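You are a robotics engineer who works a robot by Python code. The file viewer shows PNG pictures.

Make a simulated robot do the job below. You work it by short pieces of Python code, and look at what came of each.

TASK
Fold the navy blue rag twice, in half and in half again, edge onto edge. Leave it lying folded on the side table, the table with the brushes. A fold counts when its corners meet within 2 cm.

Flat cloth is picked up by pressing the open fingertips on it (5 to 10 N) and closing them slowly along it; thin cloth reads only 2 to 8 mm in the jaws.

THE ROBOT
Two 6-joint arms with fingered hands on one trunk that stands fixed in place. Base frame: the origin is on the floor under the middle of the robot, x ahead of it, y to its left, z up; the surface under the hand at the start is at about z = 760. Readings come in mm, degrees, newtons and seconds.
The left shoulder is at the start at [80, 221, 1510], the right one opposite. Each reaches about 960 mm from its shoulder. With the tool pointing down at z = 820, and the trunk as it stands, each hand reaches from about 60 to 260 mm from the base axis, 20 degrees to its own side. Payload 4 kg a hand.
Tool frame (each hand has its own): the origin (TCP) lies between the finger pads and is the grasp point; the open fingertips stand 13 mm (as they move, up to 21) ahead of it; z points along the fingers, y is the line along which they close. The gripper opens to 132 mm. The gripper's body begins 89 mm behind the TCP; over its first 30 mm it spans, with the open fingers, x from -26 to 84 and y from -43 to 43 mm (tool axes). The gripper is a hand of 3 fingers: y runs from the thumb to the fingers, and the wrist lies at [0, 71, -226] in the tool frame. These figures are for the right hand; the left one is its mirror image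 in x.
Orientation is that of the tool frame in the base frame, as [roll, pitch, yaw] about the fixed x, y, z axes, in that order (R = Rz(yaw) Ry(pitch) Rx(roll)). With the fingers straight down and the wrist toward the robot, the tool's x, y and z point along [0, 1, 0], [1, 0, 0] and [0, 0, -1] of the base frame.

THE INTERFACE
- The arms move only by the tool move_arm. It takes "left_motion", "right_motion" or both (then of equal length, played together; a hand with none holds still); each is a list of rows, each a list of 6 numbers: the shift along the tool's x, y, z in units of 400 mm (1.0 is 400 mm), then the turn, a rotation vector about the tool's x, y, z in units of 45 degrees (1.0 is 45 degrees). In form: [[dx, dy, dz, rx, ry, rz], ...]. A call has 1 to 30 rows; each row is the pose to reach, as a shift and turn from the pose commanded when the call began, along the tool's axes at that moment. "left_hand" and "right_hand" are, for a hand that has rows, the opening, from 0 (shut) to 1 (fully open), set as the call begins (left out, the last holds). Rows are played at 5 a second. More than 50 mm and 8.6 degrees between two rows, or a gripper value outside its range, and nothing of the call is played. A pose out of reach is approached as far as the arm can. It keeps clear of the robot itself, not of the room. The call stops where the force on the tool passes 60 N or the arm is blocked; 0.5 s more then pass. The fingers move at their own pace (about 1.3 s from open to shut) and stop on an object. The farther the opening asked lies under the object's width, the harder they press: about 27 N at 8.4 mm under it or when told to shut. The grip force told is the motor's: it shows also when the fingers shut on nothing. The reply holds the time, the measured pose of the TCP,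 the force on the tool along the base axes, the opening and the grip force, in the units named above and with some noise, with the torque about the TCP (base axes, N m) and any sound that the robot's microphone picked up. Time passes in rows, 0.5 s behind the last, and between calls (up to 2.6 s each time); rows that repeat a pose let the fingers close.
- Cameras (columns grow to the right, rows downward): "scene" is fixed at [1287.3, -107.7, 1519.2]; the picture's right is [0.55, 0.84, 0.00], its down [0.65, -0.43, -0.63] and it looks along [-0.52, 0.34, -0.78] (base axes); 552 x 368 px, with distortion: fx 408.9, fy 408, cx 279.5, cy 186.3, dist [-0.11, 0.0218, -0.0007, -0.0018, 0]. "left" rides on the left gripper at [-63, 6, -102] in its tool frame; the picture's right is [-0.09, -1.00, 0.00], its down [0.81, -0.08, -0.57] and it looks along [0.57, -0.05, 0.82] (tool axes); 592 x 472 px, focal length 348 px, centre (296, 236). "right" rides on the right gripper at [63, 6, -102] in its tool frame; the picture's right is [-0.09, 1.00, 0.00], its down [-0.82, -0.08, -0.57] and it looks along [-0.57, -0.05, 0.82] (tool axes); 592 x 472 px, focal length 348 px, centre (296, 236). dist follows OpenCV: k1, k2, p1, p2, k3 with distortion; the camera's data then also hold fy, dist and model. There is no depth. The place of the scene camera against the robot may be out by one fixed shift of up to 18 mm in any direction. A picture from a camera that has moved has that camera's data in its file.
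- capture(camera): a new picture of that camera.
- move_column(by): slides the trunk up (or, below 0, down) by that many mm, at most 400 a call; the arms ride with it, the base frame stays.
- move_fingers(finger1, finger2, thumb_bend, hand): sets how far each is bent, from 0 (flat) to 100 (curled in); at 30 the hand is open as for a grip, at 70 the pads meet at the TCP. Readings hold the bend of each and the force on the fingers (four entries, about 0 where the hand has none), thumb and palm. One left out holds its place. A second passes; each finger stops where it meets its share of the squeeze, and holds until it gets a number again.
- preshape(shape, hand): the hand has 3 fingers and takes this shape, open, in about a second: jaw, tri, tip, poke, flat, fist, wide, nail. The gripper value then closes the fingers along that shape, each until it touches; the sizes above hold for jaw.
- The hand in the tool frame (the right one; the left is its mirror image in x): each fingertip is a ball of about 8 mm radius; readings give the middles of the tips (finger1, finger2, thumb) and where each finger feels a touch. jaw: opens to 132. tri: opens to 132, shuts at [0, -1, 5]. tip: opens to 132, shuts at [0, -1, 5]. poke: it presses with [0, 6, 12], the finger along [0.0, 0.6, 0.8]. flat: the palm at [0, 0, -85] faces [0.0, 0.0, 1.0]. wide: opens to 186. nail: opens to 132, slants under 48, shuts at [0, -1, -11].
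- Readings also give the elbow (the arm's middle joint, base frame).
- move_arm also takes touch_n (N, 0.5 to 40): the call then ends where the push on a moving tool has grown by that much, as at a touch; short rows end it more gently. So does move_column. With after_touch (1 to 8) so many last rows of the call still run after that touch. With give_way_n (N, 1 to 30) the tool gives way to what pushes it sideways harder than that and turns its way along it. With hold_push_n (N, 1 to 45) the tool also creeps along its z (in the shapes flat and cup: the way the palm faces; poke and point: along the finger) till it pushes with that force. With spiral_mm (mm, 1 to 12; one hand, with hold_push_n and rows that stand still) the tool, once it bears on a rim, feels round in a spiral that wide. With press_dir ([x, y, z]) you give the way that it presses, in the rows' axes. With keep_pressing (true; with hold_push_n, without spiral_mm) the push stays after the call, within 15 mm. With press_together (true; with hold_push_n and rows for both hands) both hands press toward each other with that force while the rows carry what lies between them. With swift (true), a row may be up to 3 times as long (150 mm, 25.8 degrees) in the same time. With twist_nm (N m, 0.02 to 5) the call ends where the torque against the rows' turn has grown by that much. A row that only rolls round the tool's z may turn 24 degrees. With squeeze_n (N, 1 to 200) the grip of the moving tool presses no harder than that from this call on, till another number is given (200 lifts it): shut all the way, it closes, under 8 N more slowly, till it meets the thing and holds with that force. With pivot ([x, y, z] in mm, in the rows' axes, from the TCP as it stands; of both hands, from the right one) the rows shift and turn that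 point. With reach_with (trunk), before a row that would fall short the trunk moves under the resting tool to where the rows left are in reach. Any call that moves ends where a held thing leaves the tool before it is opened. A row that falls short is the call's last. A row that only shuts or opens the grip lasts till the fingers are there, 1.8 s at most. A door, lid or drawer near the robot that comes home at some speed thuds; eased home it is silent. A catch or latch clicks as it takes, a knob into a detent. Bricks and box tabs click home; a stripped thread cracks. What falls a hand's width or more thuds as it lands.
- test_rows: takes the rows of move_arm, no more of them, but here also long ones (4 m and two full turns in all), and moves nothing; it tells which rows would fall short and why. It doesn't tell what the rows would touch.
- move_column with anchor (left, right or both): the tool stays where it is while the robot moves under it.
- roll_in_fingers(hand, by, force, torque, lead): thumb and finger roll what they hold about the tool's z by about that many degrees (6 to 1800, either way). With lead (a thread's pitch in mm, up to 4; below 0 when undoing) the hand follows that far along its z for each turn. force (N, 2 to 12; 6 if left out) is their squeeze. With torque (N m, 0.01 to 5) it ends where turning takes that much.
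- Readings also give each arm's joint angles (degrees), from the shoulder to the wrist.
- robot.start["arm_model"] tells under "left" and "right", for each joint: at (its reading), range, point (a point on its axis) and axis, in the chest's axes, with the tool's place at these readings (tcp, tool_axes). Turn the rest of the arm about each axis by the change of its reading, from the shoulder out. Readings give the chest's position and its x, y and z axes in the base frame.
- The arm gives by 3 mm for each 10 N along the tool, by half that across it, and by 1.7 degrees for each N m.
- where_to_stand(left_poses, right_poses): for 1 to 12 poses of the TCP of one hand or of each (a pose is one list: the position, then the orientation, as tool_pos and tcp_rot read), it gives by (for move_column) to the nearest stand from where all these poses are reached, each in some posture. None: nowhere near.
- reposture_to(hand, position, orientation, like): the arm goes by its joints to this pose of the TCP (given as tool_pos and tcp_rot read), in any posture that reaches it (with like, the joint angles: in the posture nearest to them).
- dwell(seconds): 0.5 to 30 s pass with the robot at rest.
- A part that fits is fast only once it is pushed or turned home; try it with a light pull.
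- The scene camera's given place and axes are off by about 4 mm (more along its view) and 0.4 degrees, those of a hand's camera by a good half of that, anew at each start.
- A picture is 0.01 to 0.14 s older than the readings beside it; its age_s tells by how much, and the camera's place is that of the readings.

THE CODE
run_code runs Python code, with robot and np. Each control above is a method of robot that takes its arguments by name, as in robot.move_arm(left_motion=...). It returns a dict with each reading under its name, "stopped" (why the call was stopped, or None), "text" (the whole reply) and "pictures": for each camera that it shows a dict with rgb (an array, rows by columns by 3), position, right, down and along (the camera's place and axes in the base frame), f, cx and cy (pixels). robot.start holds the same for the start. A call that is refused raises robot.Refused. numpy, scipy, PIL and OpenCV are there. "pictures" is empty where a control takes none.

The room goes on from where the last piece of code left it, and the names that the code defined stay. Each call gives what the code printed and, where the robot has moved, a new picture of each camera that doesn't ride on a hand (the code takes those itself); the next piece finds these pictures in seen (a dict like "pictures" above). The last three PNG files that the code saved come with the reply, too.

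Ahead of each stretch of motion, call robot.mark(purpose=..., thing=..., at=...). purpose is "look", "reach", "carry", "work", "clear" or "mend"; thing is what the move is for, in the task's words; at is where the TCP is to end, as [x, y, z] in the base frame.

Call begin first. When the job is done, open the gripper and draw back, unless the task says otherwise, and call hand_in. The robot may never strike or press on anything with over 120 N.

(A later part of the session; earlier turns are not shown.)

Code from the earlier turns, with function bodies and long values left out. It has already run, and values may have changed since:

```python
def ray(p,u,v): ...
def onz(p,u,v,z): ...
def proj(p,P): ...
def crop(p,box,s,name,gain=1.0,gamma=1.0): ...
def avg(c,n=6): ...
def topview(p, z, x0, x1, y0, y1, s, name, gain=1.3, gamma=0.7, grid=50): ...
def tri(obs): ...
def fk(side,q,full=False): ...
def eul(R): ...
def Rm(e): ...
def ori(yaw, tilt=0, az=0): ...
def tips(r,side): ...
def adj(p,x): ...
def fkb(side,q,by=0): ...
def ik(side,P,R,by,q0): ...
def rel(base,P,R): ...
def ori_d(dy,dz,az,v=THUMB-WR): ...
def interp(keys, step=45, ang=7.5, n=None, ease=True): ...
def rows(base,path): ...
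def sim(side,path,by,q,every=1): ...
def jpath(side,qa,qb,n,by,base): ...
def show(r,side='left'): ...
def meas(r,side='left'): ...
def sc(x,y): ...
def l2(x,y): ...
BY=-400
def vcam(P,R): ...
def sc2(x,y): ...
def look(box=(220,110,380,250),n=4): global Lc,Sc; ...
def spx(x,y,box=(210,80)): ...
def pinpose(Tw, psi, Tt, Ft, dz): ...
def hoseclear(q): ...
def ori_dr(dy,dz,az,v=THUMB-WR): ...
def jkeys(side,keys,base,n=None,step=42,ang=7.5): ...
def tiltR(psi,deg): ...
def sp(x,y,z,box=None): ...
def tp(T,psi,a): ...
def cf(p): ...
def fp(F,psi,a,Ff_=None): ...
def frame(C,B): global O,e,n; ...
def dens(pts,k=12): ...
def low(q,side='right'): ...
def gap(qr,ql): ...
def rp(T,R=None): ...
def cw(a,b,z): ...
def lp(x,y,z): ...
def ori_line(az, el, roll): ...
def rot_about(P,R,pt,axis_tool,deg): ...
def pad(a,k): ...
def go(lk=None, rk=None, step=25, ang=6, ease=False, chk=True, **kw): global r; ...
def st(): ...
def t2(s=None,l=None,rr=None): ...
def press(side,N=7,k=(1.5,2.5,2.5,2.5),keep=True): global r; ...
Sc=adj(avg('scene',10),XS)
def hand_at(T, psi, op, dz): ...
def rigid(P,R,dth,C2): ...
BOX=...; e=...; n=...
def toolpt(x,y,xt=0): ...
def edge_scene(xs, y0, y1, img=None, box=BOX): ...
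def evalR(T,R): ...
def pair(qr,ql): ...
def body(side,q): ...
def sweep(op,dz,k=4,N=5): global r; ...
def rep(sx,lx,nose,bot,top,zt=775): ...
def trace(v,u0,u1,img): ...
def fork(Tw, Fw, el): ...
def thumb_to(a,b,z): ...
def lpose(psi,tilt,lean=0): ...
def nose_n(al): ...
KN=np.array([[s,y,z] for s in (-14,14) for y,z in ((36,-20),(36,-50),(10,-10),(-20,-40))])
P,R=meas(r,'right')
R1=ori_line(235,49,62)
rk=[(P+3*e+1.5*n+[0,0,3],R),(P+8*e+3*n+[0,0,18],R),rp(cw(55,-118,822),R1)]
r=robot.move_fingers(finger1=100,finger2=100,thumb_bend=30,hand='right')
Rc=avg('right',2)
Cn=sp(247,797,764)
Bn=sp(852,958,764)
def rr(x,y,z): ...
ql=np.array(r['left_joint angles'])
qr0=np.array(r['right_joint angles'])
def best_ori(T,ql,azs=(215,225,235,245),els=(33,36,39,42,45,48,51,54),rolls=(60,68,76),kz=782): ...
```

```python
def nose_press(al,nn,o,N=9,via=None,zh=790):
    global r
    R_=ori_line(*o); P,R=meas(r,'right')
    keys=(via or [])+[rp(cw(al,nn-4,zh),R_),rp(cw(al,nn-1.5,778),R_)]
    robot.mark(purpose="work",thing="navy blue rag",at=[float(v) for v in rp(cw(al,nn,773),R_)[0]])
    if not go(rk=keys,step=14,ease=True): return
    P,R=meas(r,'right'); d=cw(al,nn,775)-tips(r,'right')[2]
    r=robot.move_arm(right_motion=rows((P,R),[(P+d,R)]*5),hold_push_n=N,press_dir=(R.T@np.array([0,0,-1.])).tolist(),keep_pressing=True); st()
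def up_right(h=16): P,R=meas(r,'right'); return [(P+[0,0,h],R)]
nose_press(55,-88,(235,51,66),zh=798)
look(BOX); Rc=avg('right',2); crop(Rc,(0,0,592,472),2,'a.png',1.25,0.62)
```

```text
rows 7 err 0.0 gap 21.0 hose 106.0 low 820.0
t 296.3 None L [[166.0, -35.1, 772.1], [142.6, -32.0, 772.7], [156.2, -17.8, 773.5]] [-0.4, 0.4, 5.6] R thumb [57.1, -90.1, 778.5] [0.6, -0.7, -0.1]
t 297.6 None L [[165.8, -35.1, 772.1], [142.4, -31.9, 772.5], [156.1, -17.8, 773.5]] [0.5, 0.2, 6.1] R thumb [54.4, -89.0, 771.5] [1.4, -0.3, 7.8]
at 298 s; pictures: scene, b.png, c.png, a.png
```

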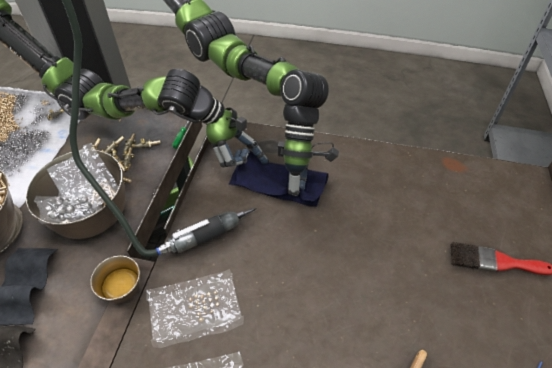

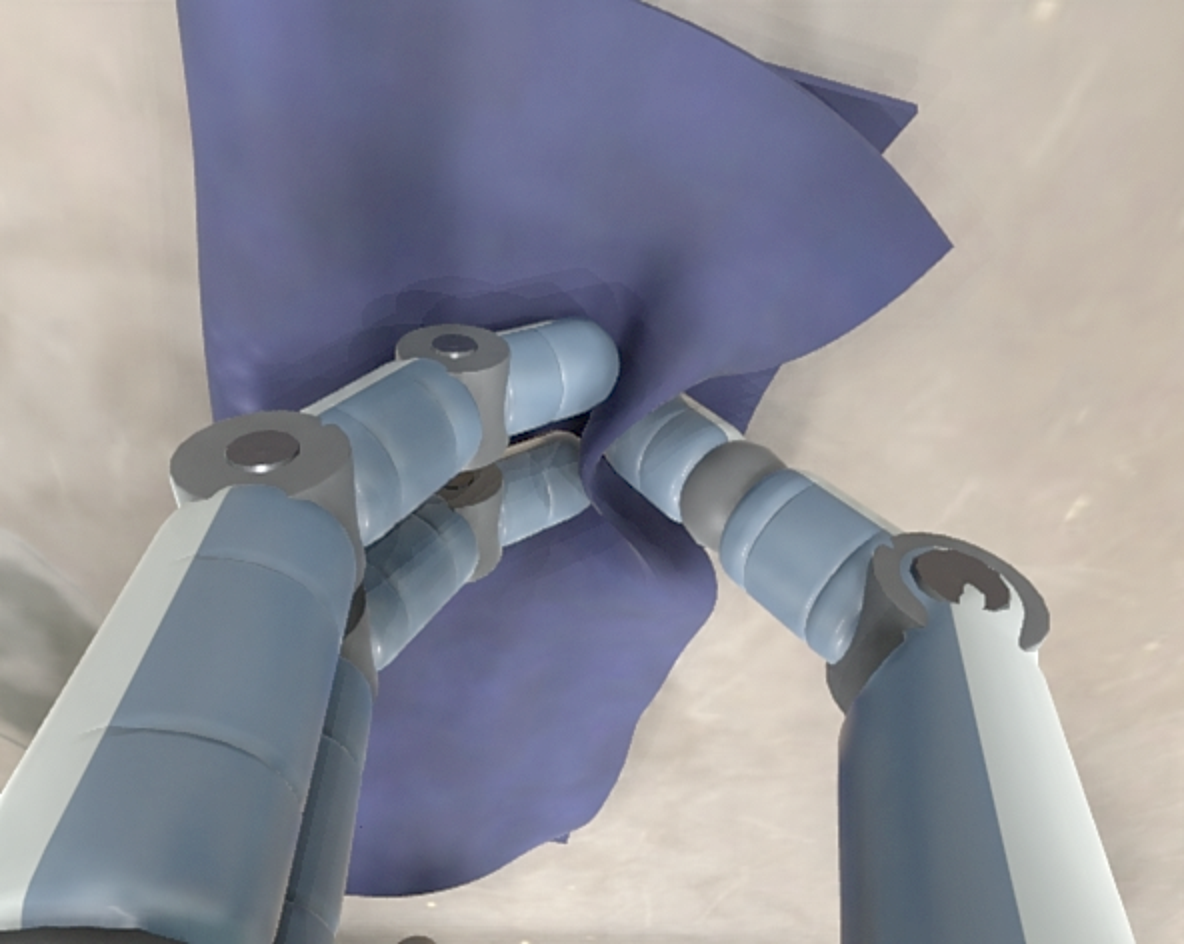

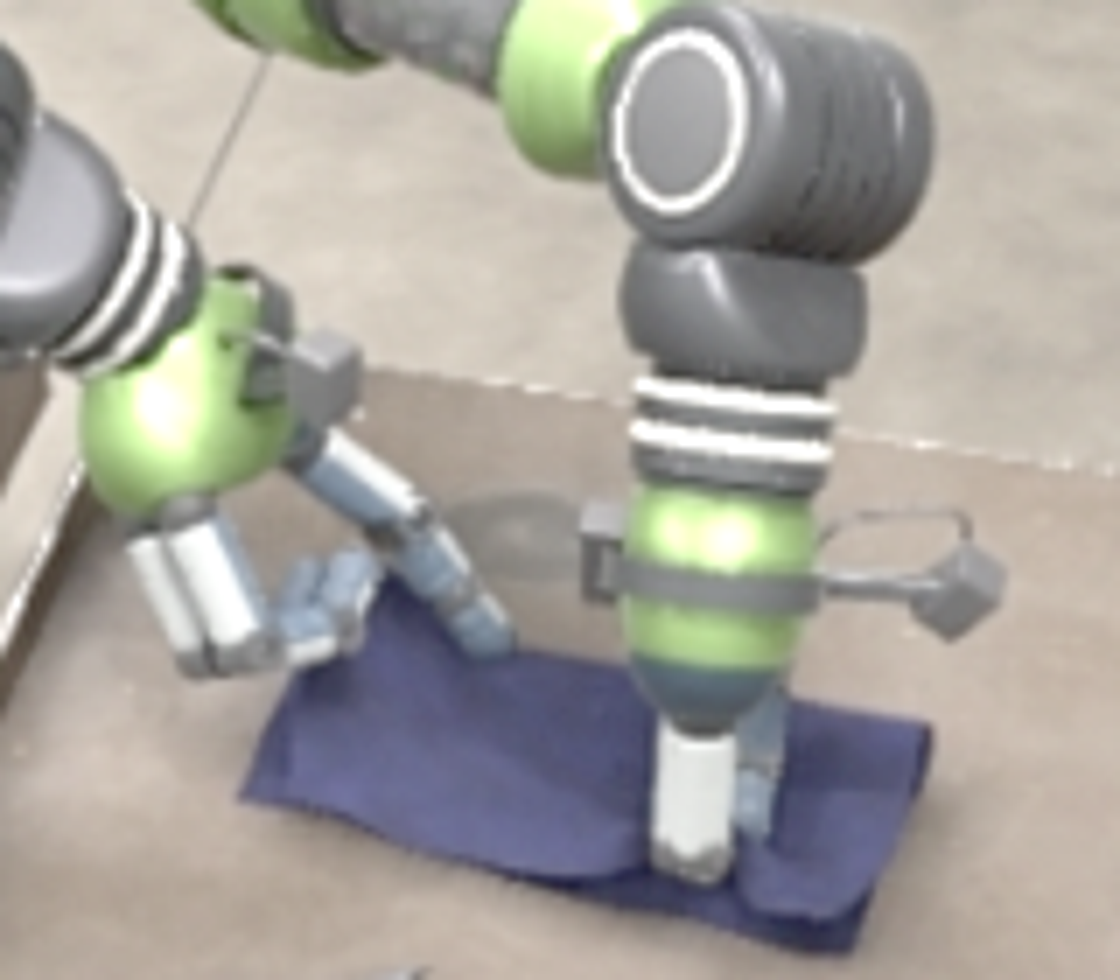

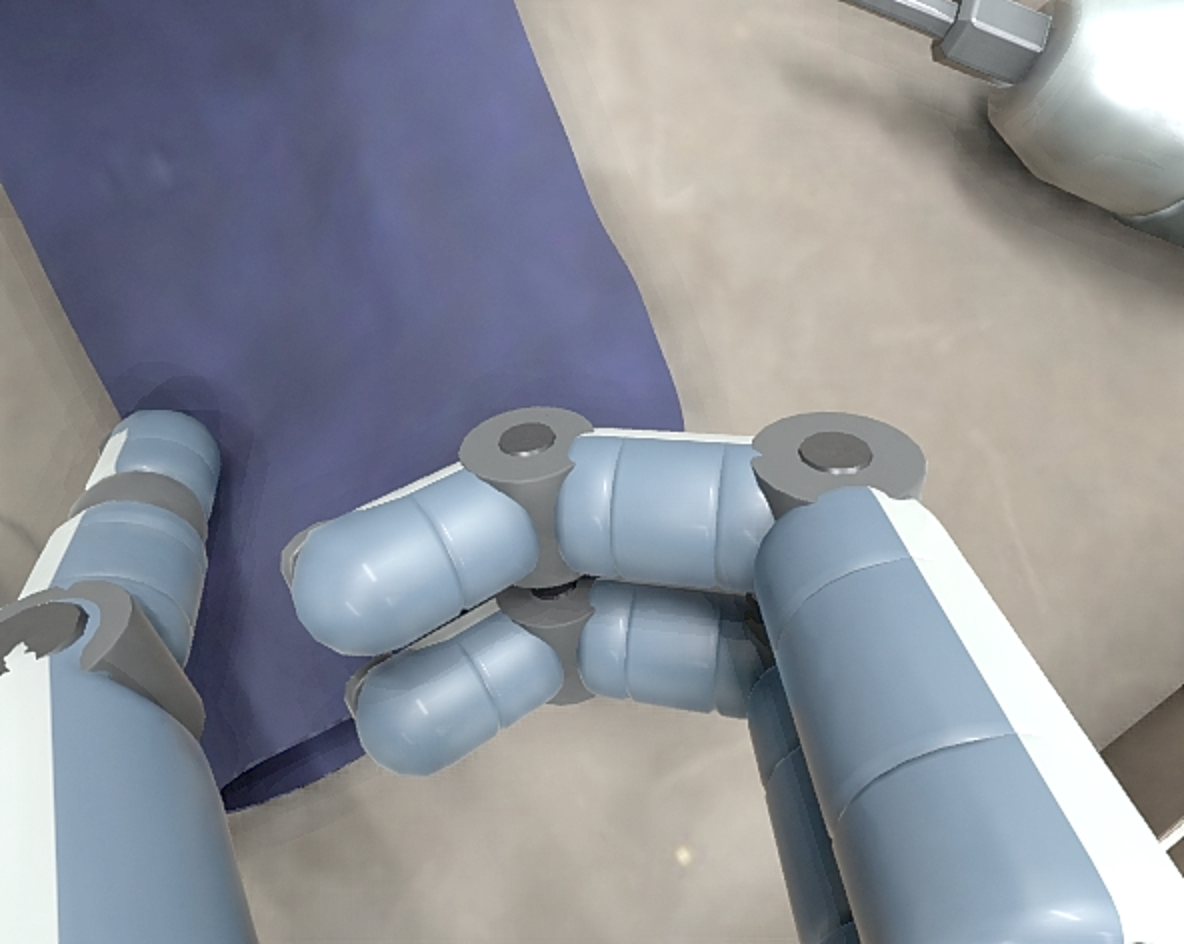

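```python
print([rr(*p,768).tolist() for p in [(0,185),(60,300),(118,412)]],[rr(*p,776).tolist() for p in [(515,0),(590,190),(640,290),(682,420)]])
nose_press(88,-86,(228,44,76),via=up_right(17),zh=792)
nose_press(120,-86,(225,39,76),via=up_right(17),zh=792)
look(BOX); Rc=avg('right',2); crop(Rc,(0,0,592,472),2,'a.png',1.25,0.62)
```

```text
[[114.6, -97.7, 768.0], [91.1, -97.2, 768.0], [68.0, -96.8, 768.0]] [[108.2, 3.7, 776.0], [69.1, 1.0, 776.0], [47.5, 1.4, 776.0], [21.2, -2.2, 776.0]]
rows 7 err 0.0 gap 35.0 hose 106.0 low 815.0
t 300.0 None L [[166.1, -34.9, 772.0], [142.8, -30.3, 771.8], [156.3, -17.6, 773.4]] [-1.0, 0.4, 7.6] R thumb [87.4, -86.7, 772.3] [-0.4, 0.4, 1.9]
t 301.4 None L [[165.9, -35.0, 772.1], [142.6, -30.4, 771.9], [156.2, -17.7, 773.5]] [-0.1, 1.7, 7.3] R thumb [86.5, -87.0, 770.4] [-1.3, -0.8, 6.5]
rows 7 err 0.0 gap 12.0 hose 123.0 low 814.0
t 303.1 None L [[165.8, -35.0, 772.1], [142.6, -30.3, 771.9], [156.1, -17.7, 773.5]] [-0.3, 0.6, 5.7] R thumb [121.9, -85.8, 776.9] [-0.1, -0.2, 3.8]
t 304.4 None L [[165.8, -35.2, 772.0], [142.5, -30.6, 771.8], [156.1, -17.9, 773.4]] [1.6, -0.2, 7.0] R thumb [119.6, -86.8, 772.9] [-0.2, -0.1, 6.6]
at 304 s; pictures: scene, b.png, c.png, a.png
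```

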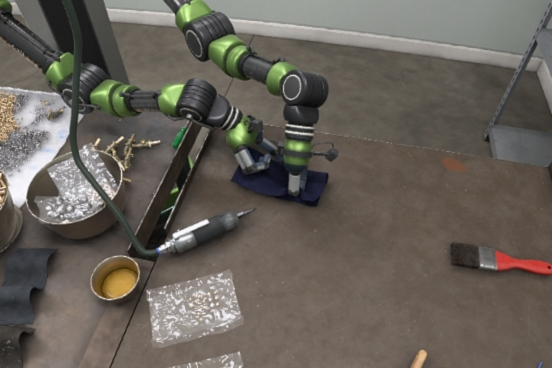

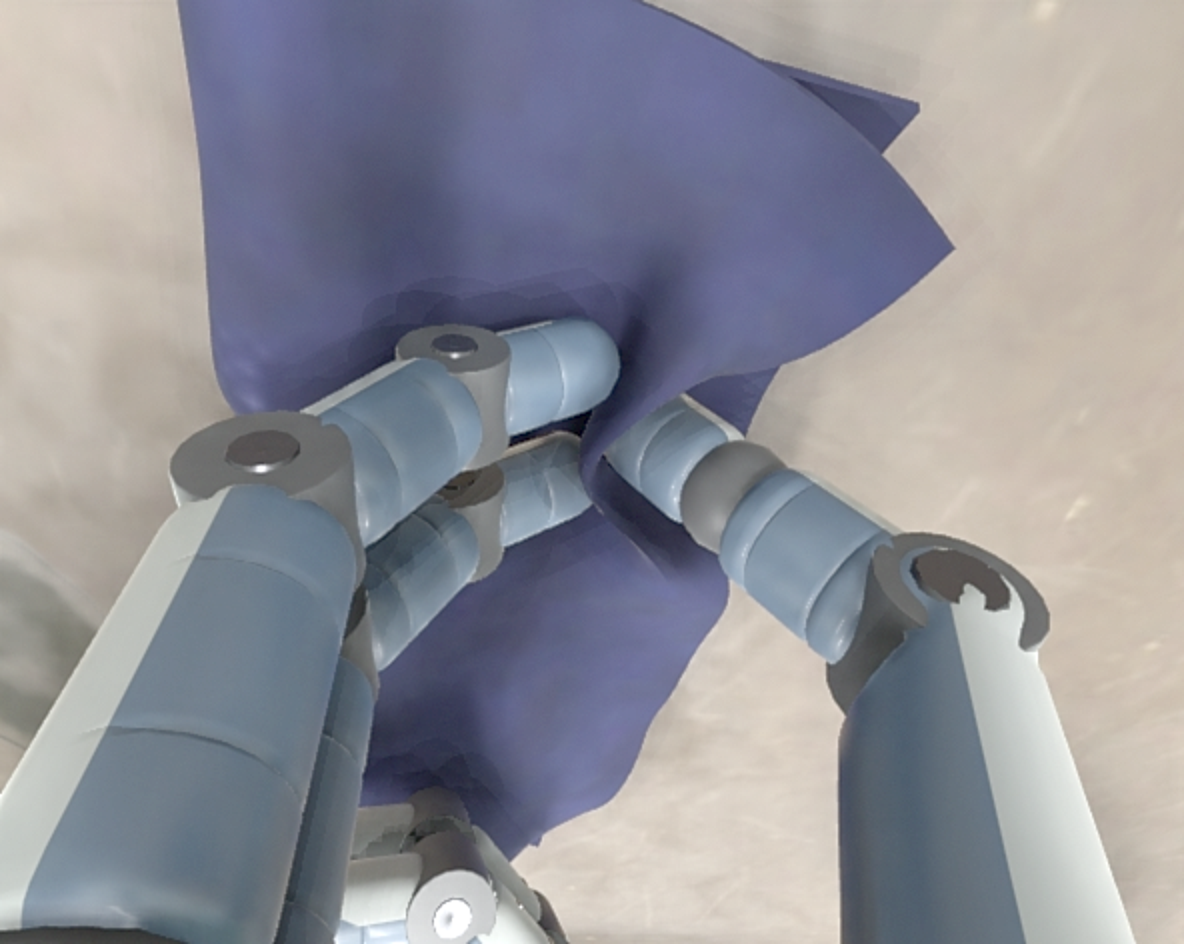

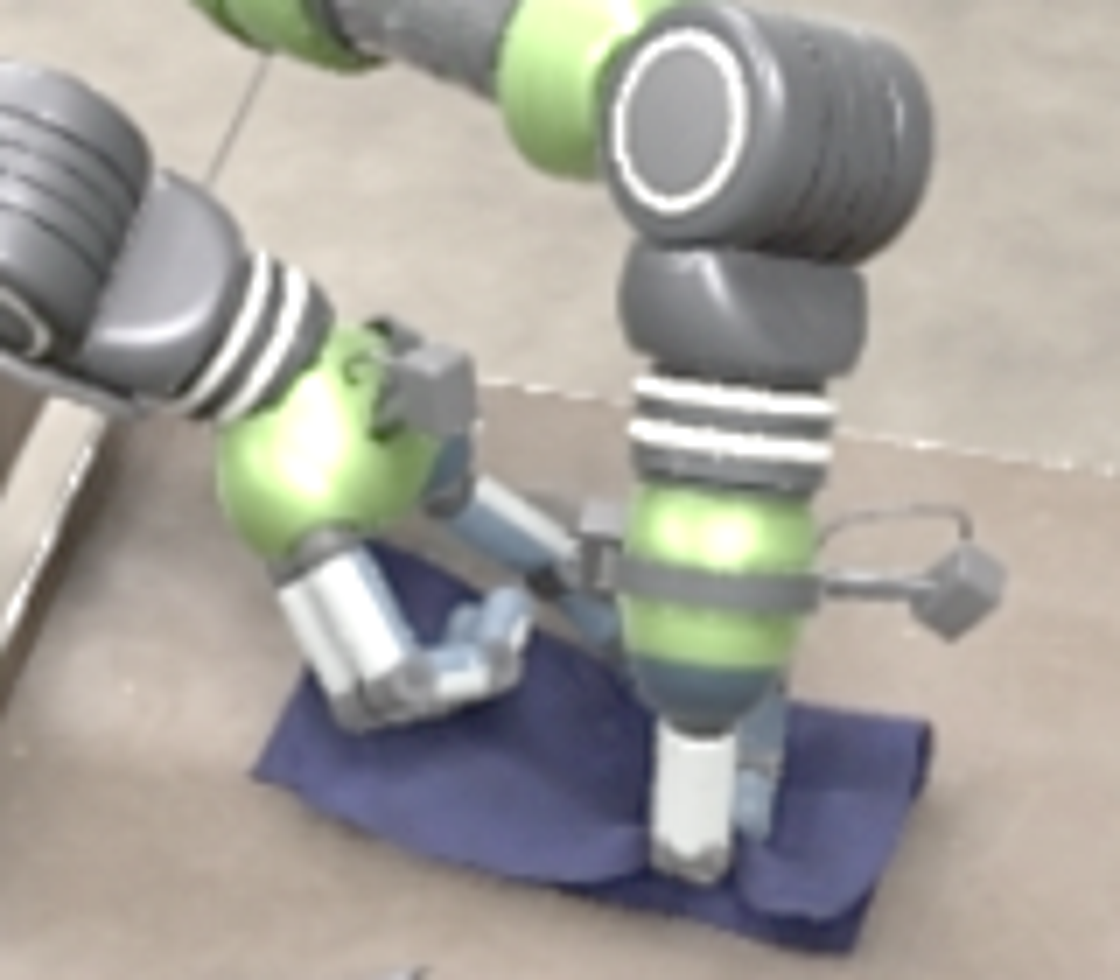

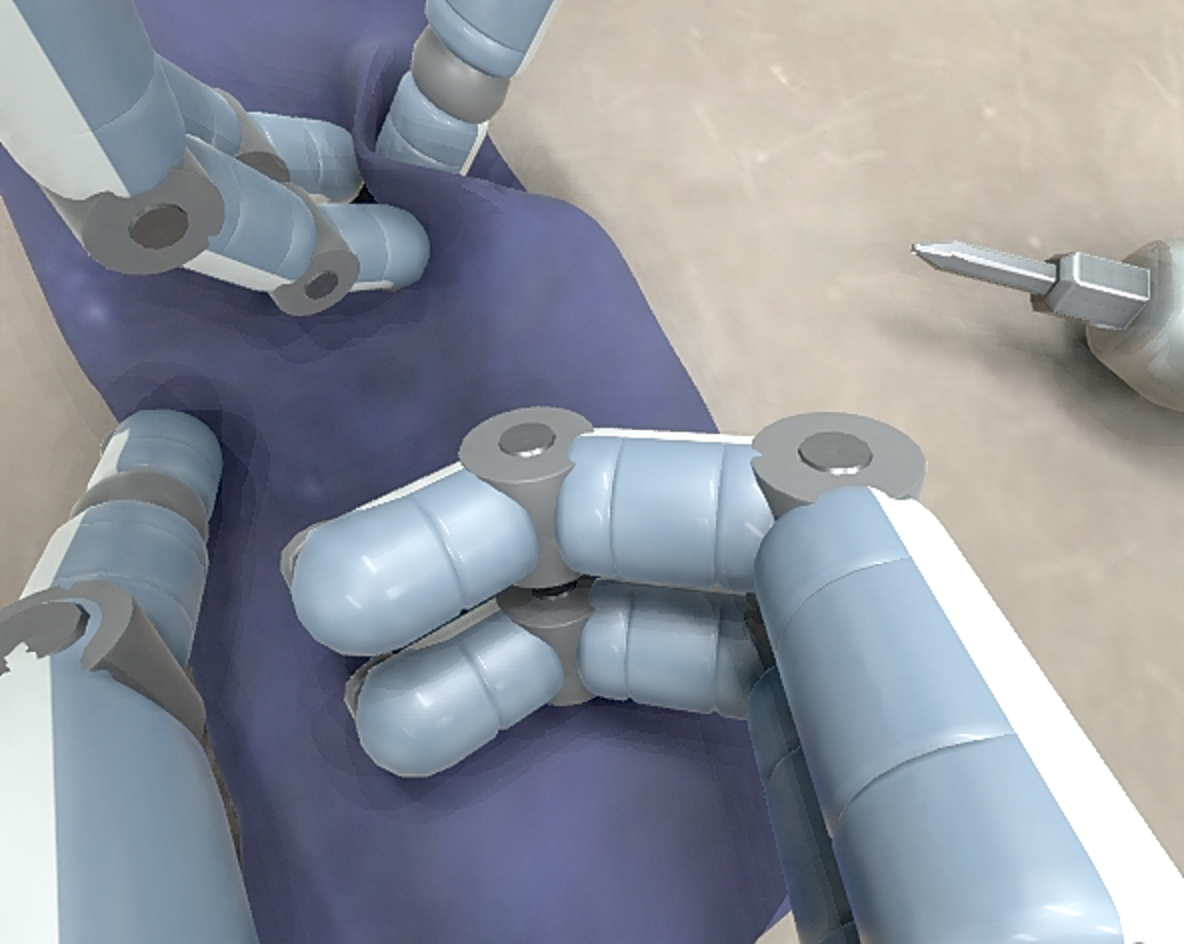

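```python
P,R=meas(r,'right')
def ray(c,u,v): d=np.array(c['along'])+np.array(c['right'])*(u-c['cx'])/c['f']+np.array(c['down'])*(v-c['cy'])/c['f']; return np.array(c['position']),d
J=[]
for p,x in (((835,455),21),((527,440),20),((360,590),12)):
    o,d=ray(Rc,*l2(*p)); o=R.T@(o-P); d=R.T@d; s=(x-o[0])/d[0]; J.append(o+s*d); print((o+s*d).round(1))
for j in J[:2]: print('finger2 joint z',cf(P+R@[-12,j[1],j[2]]), 'outer edge z',(P+R@[-21,j[1],j[2]])[2].round(1))
print(R.round(2)); print(r['right_finger forces'],r['right_contact_force'],r['text'].split('\n')[-3:])
print([l for l in r['text'].split('\n') if 'touch' in l or 'torque' in l])
```

```text
[ 21.   26.2 -39.2]
[ 20.   -7.2 -29.8]
[ 12.  -25.6 -45.1]
finger2 joint z [ 39.1 -19.9 809.2] outer edge z 802.4
finger2 joint z [ 60.1 -45.  797.3] outer edge z 790.6
[[ 0.6   0.19  0.77]
 [ 0.26 -0.97  0.04]
 [ 0.75  0.18 -0.63]]
[0.1, 0.0, 0.0, 0.1, 0.0, 0.1] [-0.2, -0.1, 6.6] ['trunk travel left (down, up): [-363.0, 477.0]', 'chest position: [1.7, 0.3, 1111.3]', 'chest axes: [[1.0, -0.0001, -0.0023], [0.0001, 1.0, -0.0006], [0.0023, 0.0006, 1.0]]']
[]
at 304 s; pictures: none, as the robot has not moved
```

```python
qr0=np.array(r['right_joint angles']); ql=np.array(r['left_joint angles'])
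for al in (145,150,155): print(al,best_ori(cw(al,-85,773),ql,azs=(205,210,215,220),els=(30,33,36),rolls=(70,76,82),kz=777))
```

```text
145 [(13, 220, 36, 82, 840, 788), (13, 220, 33, 82, 829, 785), (13, 220, 33, 76, 829, 780)]
150 [(13, 220, 30, 82, 825, 782), (13, 215, 33, 82, 835, 785), (13, 215, 30, 82, 824, 782)]
155 [(13, 210, 30, 82, 833, 782), (12, 215, 30, 82, 830, 782), (10, 220, 30, 82, 831, 782)]
at 304 s; pictures: none, as the robot has not moved
```

```python
P,R=meas(r,'right')
nose_press(155,-85,(212,31,83),N=11,via=[(P+[0,0,13]-2*n,R)],zh=790)
look(BOX); Rc=avg('right',2); crop(Rc,(0,0,592,472),2,'a.png',1.25,0.62)
```

```text
rows 7 err 0.0 gap 4.0 hose 135.0 low 825.0
NOT RUN [[  0.  20. 137. 825.]
 [  0.  15. 135. 827.]
 [  0.   9. 148. 826.]
 [  0.   5. 163. 833.]
 [  0.   4. 175. 837.]
 [  0.   8. 175. 837.]
 [  0.  11. 175. 835.]]
at 304 s; pictures: b.png, c.png, a.png
```

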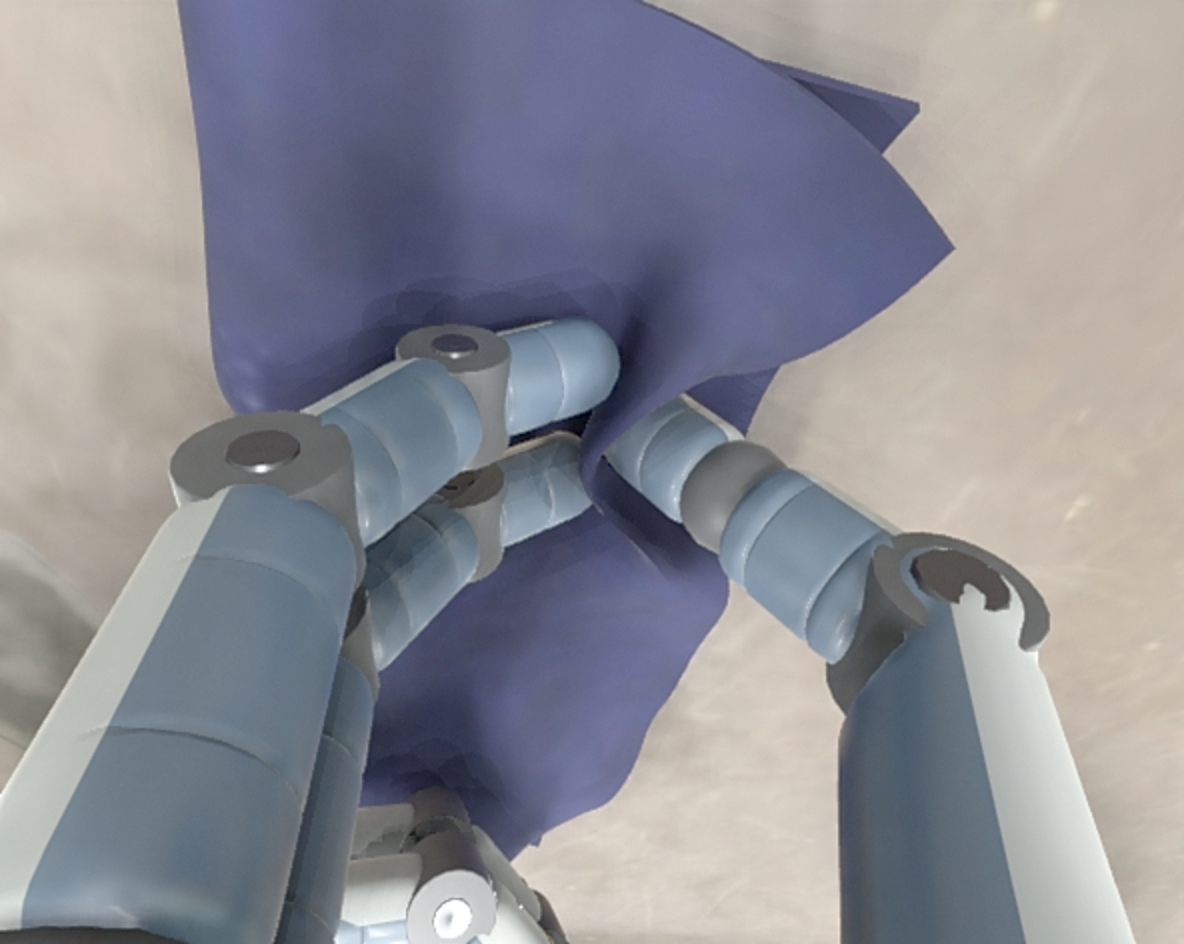

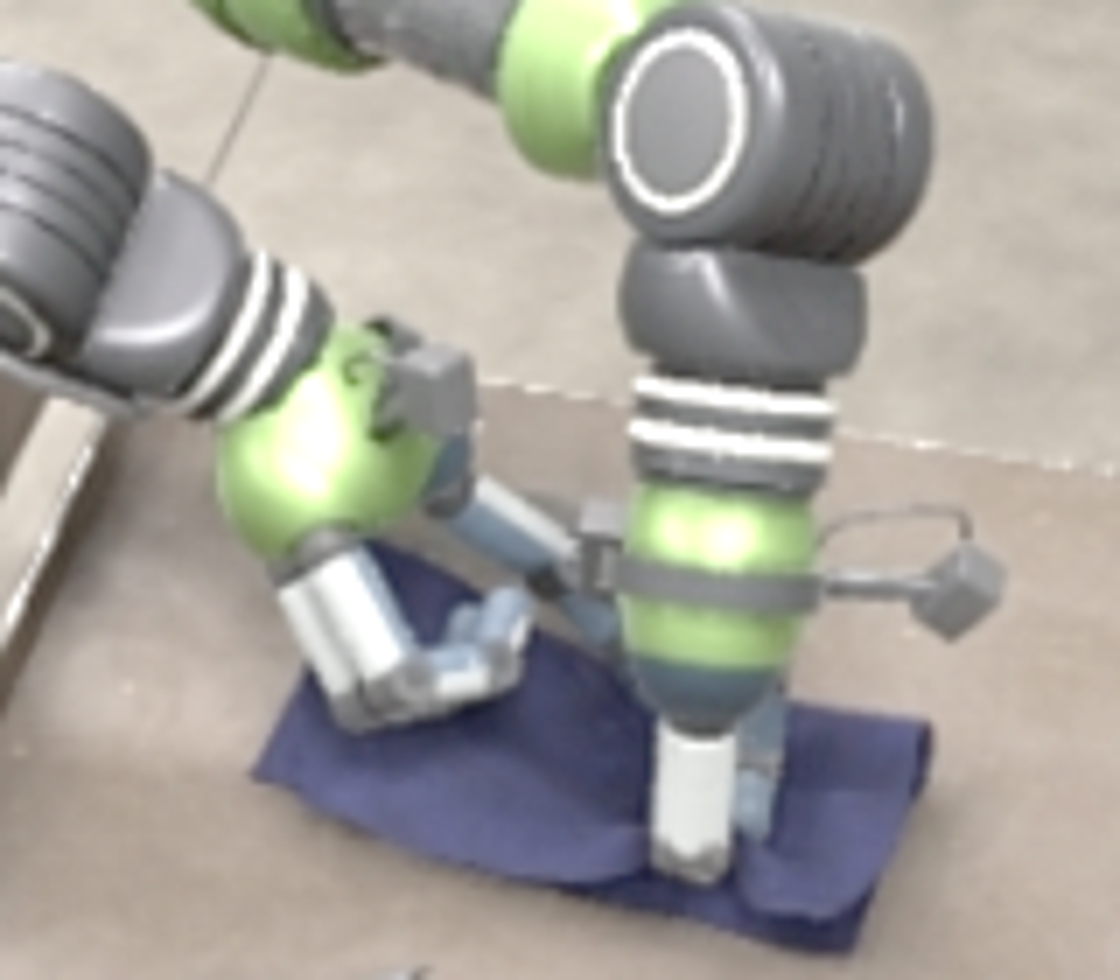

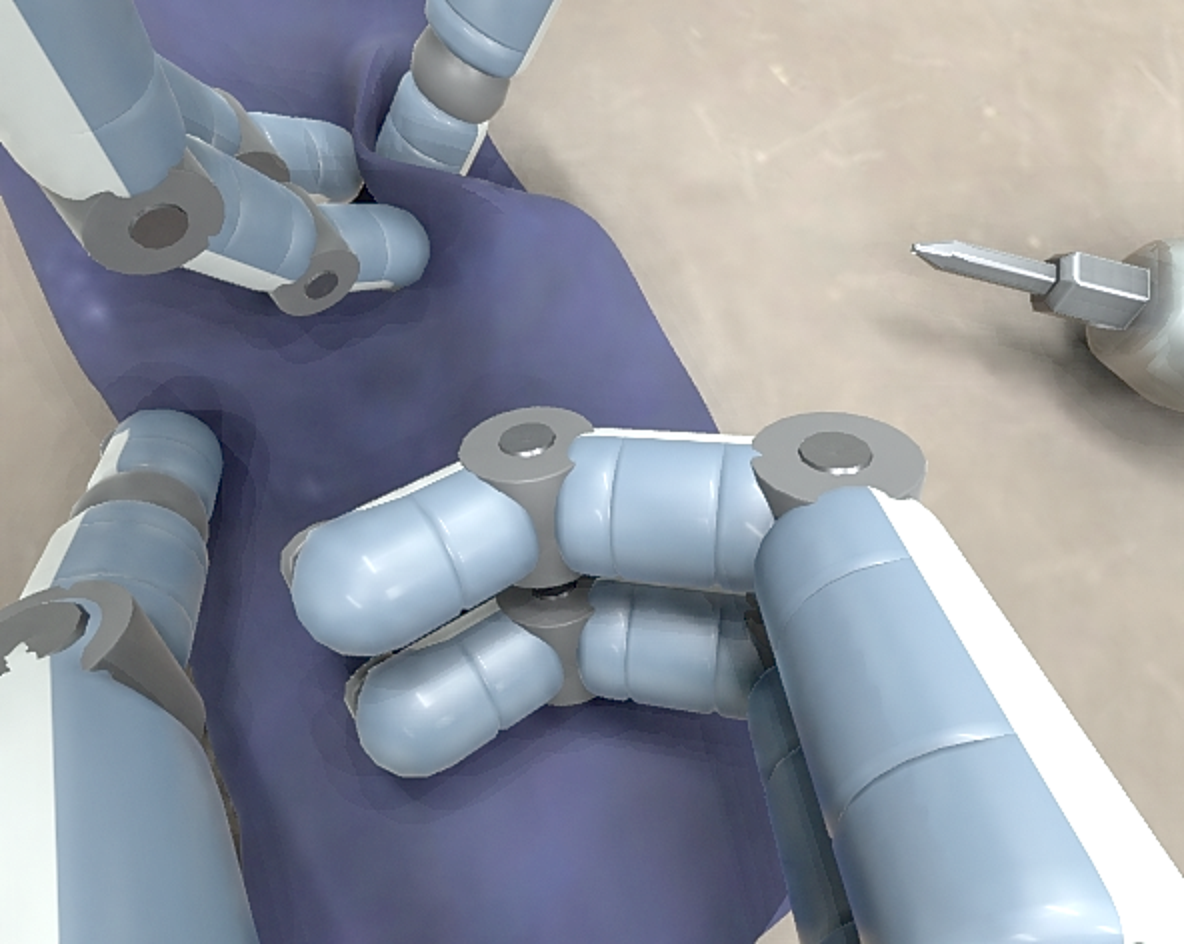

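```python
R_=ori_line(212,31,83); P,R=meas(r,'right')
keys=[(P+[0,0,12]-5*n,R),rp(cw(140,-101,791),ori_line(217,34,80)),rp(cw(154,-95,787),R_),rp(cw(155,-88,778),R_)]
robot.mark(purpose="work",thing="navy blue rag",at=[float(v) for v in rp(cw(155,-86,773),R_)[0]])
if go(rk=keys,step=12,ease=True):
    P,R=meas(r,'right'); d=cw(155,-86,775)-tips(r,'right')[2]; d[2]=min(d[2],0)
    r=robot.move_arm(right_motion=rows((P,R),[(P+d,R)]*5),hold_push_n=11,press_dir=(R.T@np.array([0,0,-1.])).tolist(),keep_pressing=True); st()
    look(BOX); Rc=avg('right',2); crop(Rc,(0,0,592,472),2,'a.png',1.25,0.62)
```

```text
rows 7 err 0.0 gap 1.0 hose 137.0 low 825.0
NOT RUN [[  0.  21. 137. 825.]
 [  0.  17. 138. 826.]
 [  0.  13. 152. 826.]
 [  0.   9. 168. 828.]
 [  0.   1. 179. 835.]
 [  0.   7. 177. 837.]
 [  0.  11. 176. 835.]]
at 304 s; pictures: none, as the robot has not moved
```

```python
for T_,o in (((154,-95,787),(212,31,83)),((155,-88,778),(212,31,83)),((154,-92,787),(220,31,83)),((152,-92,787),(224,31,82)),((152,-86,773),(224,31,82)),((152,-92,787),(220,28,82))):
    P_,R_=rp(cw(*T_),ori_line(*o)); q,er=ik('right',P_,R_,BY,qr0); print(T_,o,pair(q,ql),low(q),cf(P_+R_@[-12,-7,-30]))
```

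```text
(154, -95, 787) (212, 31, 83) (1, 'fa7', [584.0, 191.0, 927.0], 'fa3', [572.0, 286.0, 985.0]) 835 [ 85.8 -64.9 806.3]
(155, -88, 778) (212, 31, 83) (11, 'fa7', [589.0, 187.0, 918.0], 'fa3', [572.0, 286.0, 985.0]) 835 [ 86.8 -57.9 797.3]
(154, -92, 787) (220, 31, 83) (8, 'thumb', [784.0, 313.0, 787.0], 'fing2', [796.0, 285.0, 819.0]) 834 [ 90.7 -52.7 806.3]
(152, -92, 787) (224, 31, 82) (8, 'thumb', [782.0, 311.0, 787.0], 'fing2', [796.0, 285.0, 819.0]) 834 [ 91.2 -48.7 805.7]
(152, -86, 773) (224, 31, 82) (11, 'thumb2', [752.0, 286.0, 798.0], 'fing2', [796.0, 285.0, 819.0]) 833 [ 91.2 -42.7 791.7]
(152, -92, 787) (220, 28, 82) (8, 'thumb', [782.0, 311.0, 787.0], 'fing2', [796.0, 285.0, 819.0]) 822 [ 87.4 -53.  802.3]
at 304 s; pictures: none, as the robot has not moved
```

```python
R_=ori_line(220,31,83); P,R=meas(r,'right')
keys=[(P+[0,0,12]-5*n,R),rp(cw(140,-100,790),ori_line(222,34,80)),rp(cw(153,-95,786),R_),rp(cw(154,-88,778),R_)]
robot.mark(purpose="work",thing="navy blue rag",at=[float(v) for v in rp(cw(154,-86,773),R_)[0]])
if go(rk=keys,step=12,ease=True):
    P,R=meas(r,'right'); d=cw(154,-86,775)-tips(r,'right')[2]; d[2]=min(d[2],0)
    r=robot.move_arm(right_motion=rows((P,R),[(P+d,R)]*5),hold_push_n=11,press_dir=(R.T@np.array([0,0,-1.])).tolist(),keep_pressing=True); st()
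    look(BOX); Rc=avg('right',2); crop(Rc,(0,0,592,472),2,'a.png',1.25,0.62)
```

```text
rows 8 err 0.0 gap 10.0 hose 137.0 low 825.0
t 306.4 None L [[165.9, -35.1, 772.0], [142.6, -30.6, 771.8], [156.1, -17.9, 773.4]] [0.0, 0.8, 7.2] R thumb [154.5, -87.9, 772.3] [-0.4, 0.8, 1.0]
t 308.0 None L [[165.6, -35.3, 772.1], [142.3, -30.6, 771.8], [155.9, -18.0, 773.4]] [1.6, 0.1, 7.5] R thumb [154.2, -86.5, 770.1] [-2.3, -0.9, 9.6]
at 308 s; pictures: scene, b.png, c.png, a.png
```

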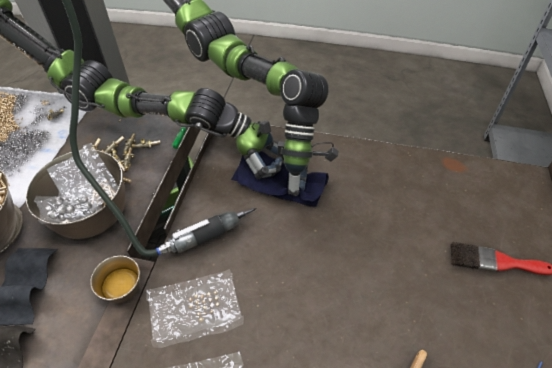

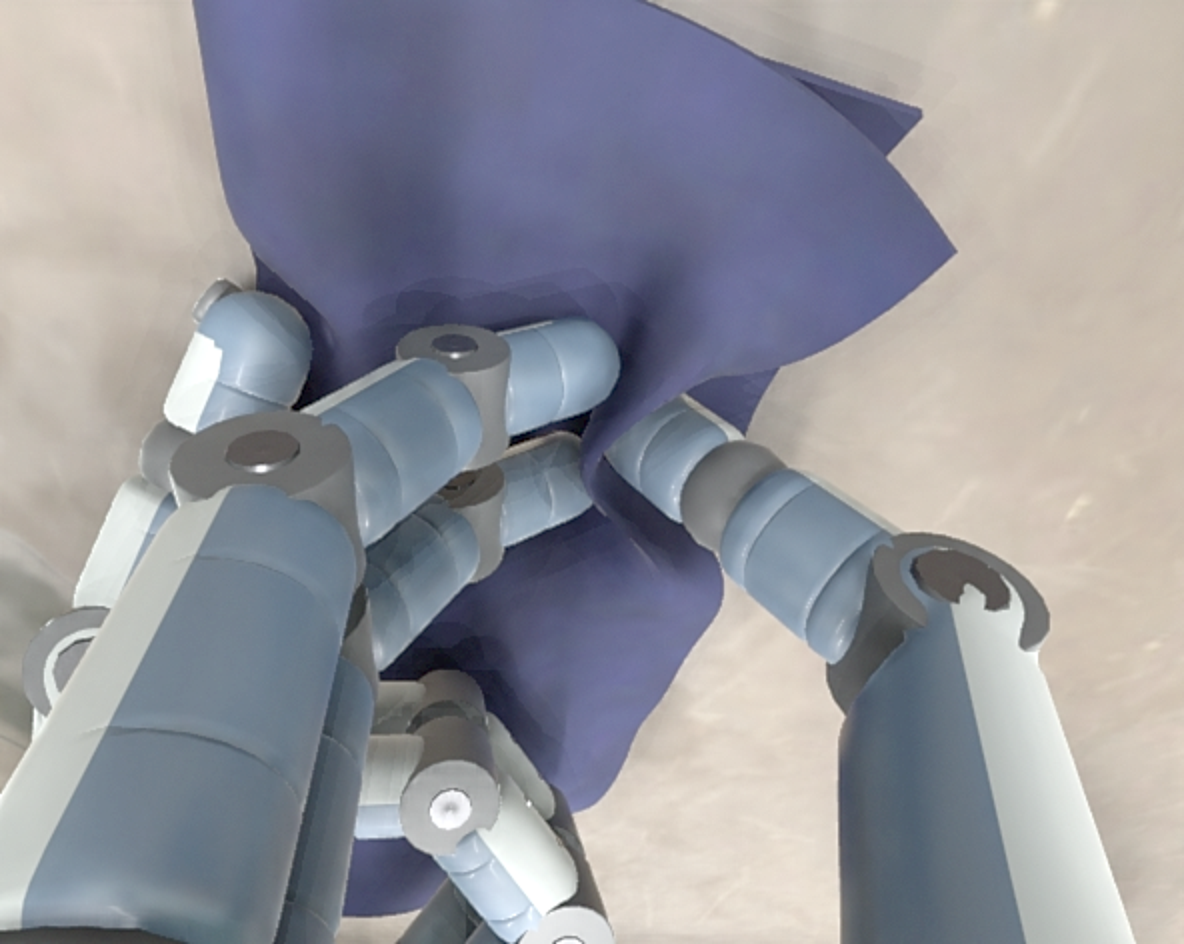

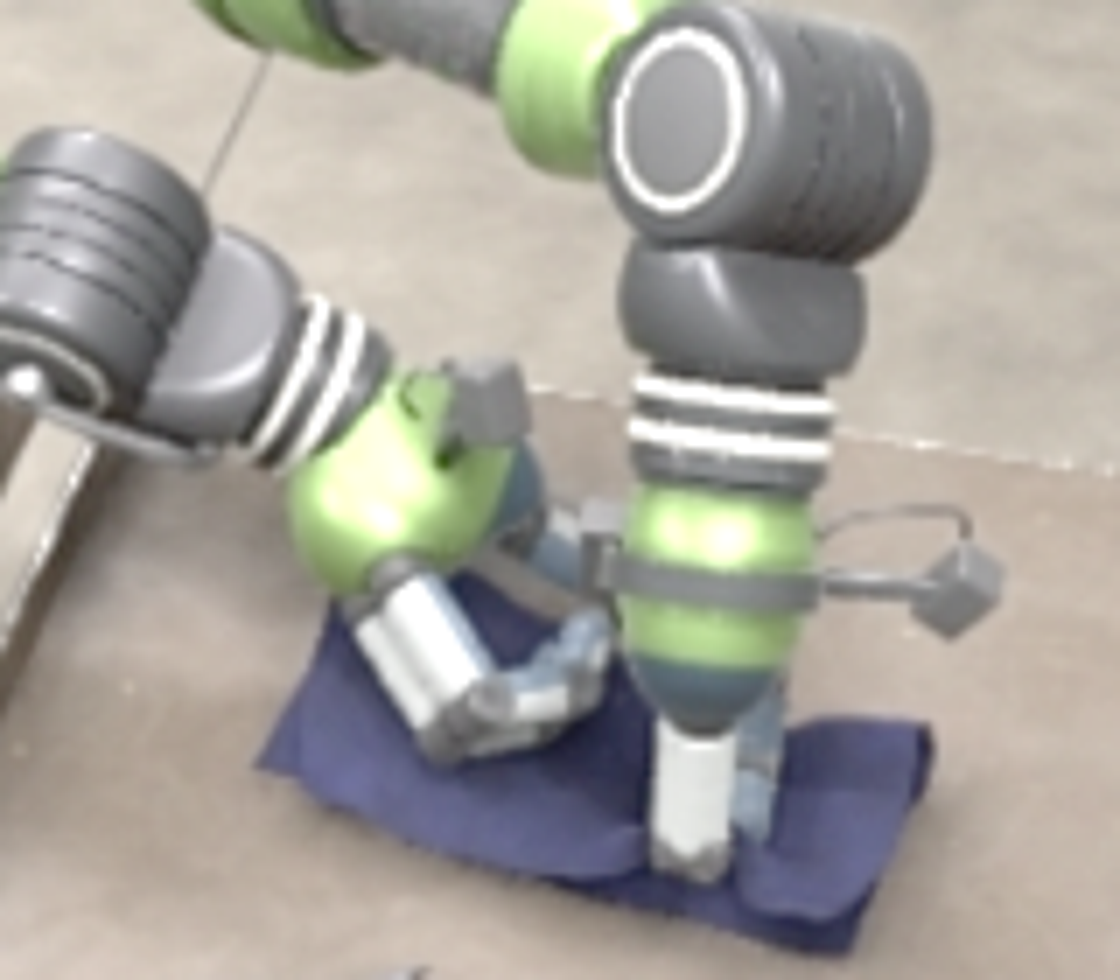

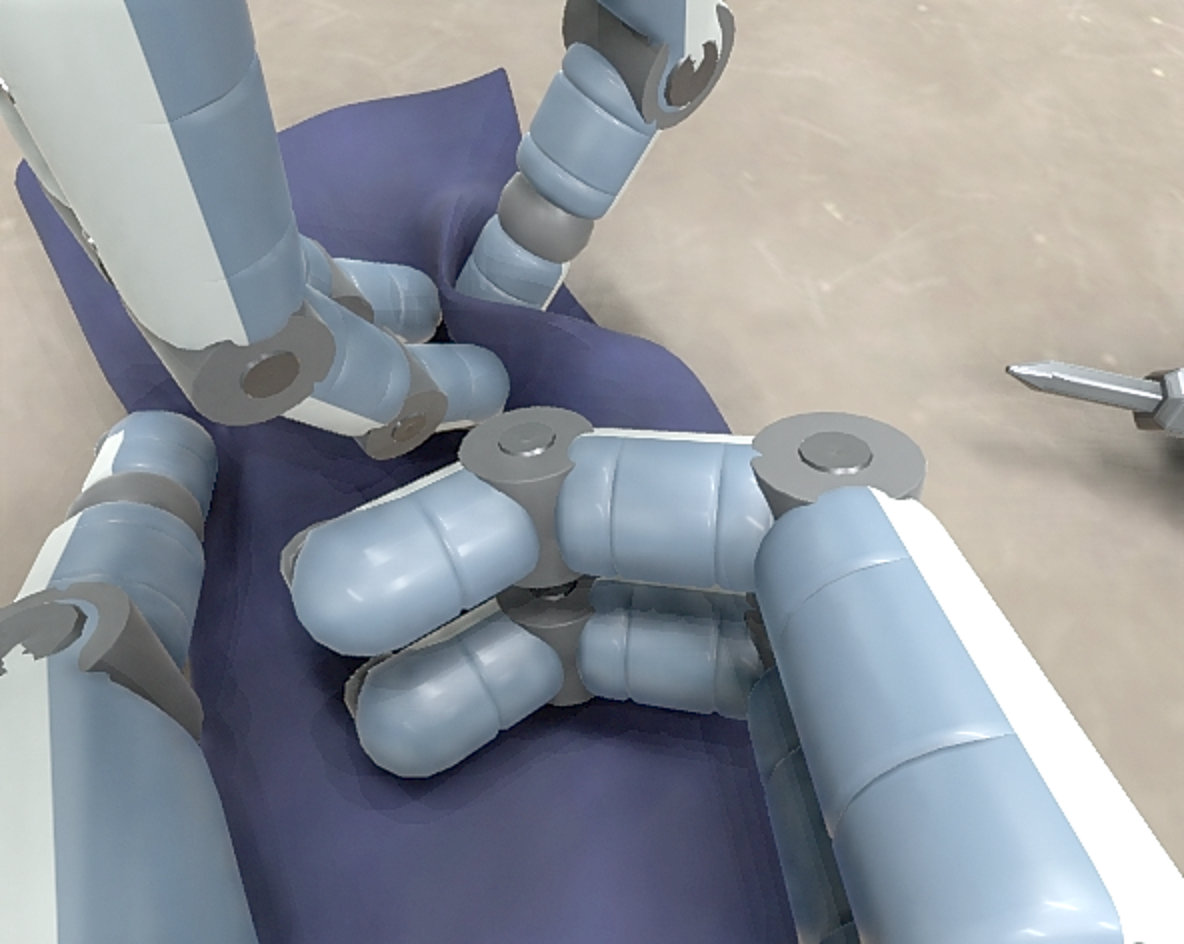

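```python
P,R=meas(r,'left'); LH=15
keys=[(P+4*n+[0,0,2],R),(P+9*n+2*e+[0,0,14],R),(P+8*n+14*e+[0,0,38],R)]
robot.mark(purpose="clear",thing="navy blue rag",at=[float(v) for v in keys[-1][0]])
go(lk=keys,step=9,ease=True,left_hand=14/132)
look(BOX); Rc=avg('right',2); crop(Rc,(0,0,592,472),2,'a.png',1.25,0.62)
```

```text
rows 8 err 0.0 gap 14.0 hose 157.0 low 829.0
t 310.0 None L [[176.1, -38.9, 805.3], [151.9, -35.6, 805.4], [168.7, -6.1, 806.7]] [-0.3, 0.6, -0.2] R thumb [154.3, -86.5, 770.0] [-1.3, -0.5, 10.0]
at 310 s; pictures: scene, b.png, c.png, a.png
```

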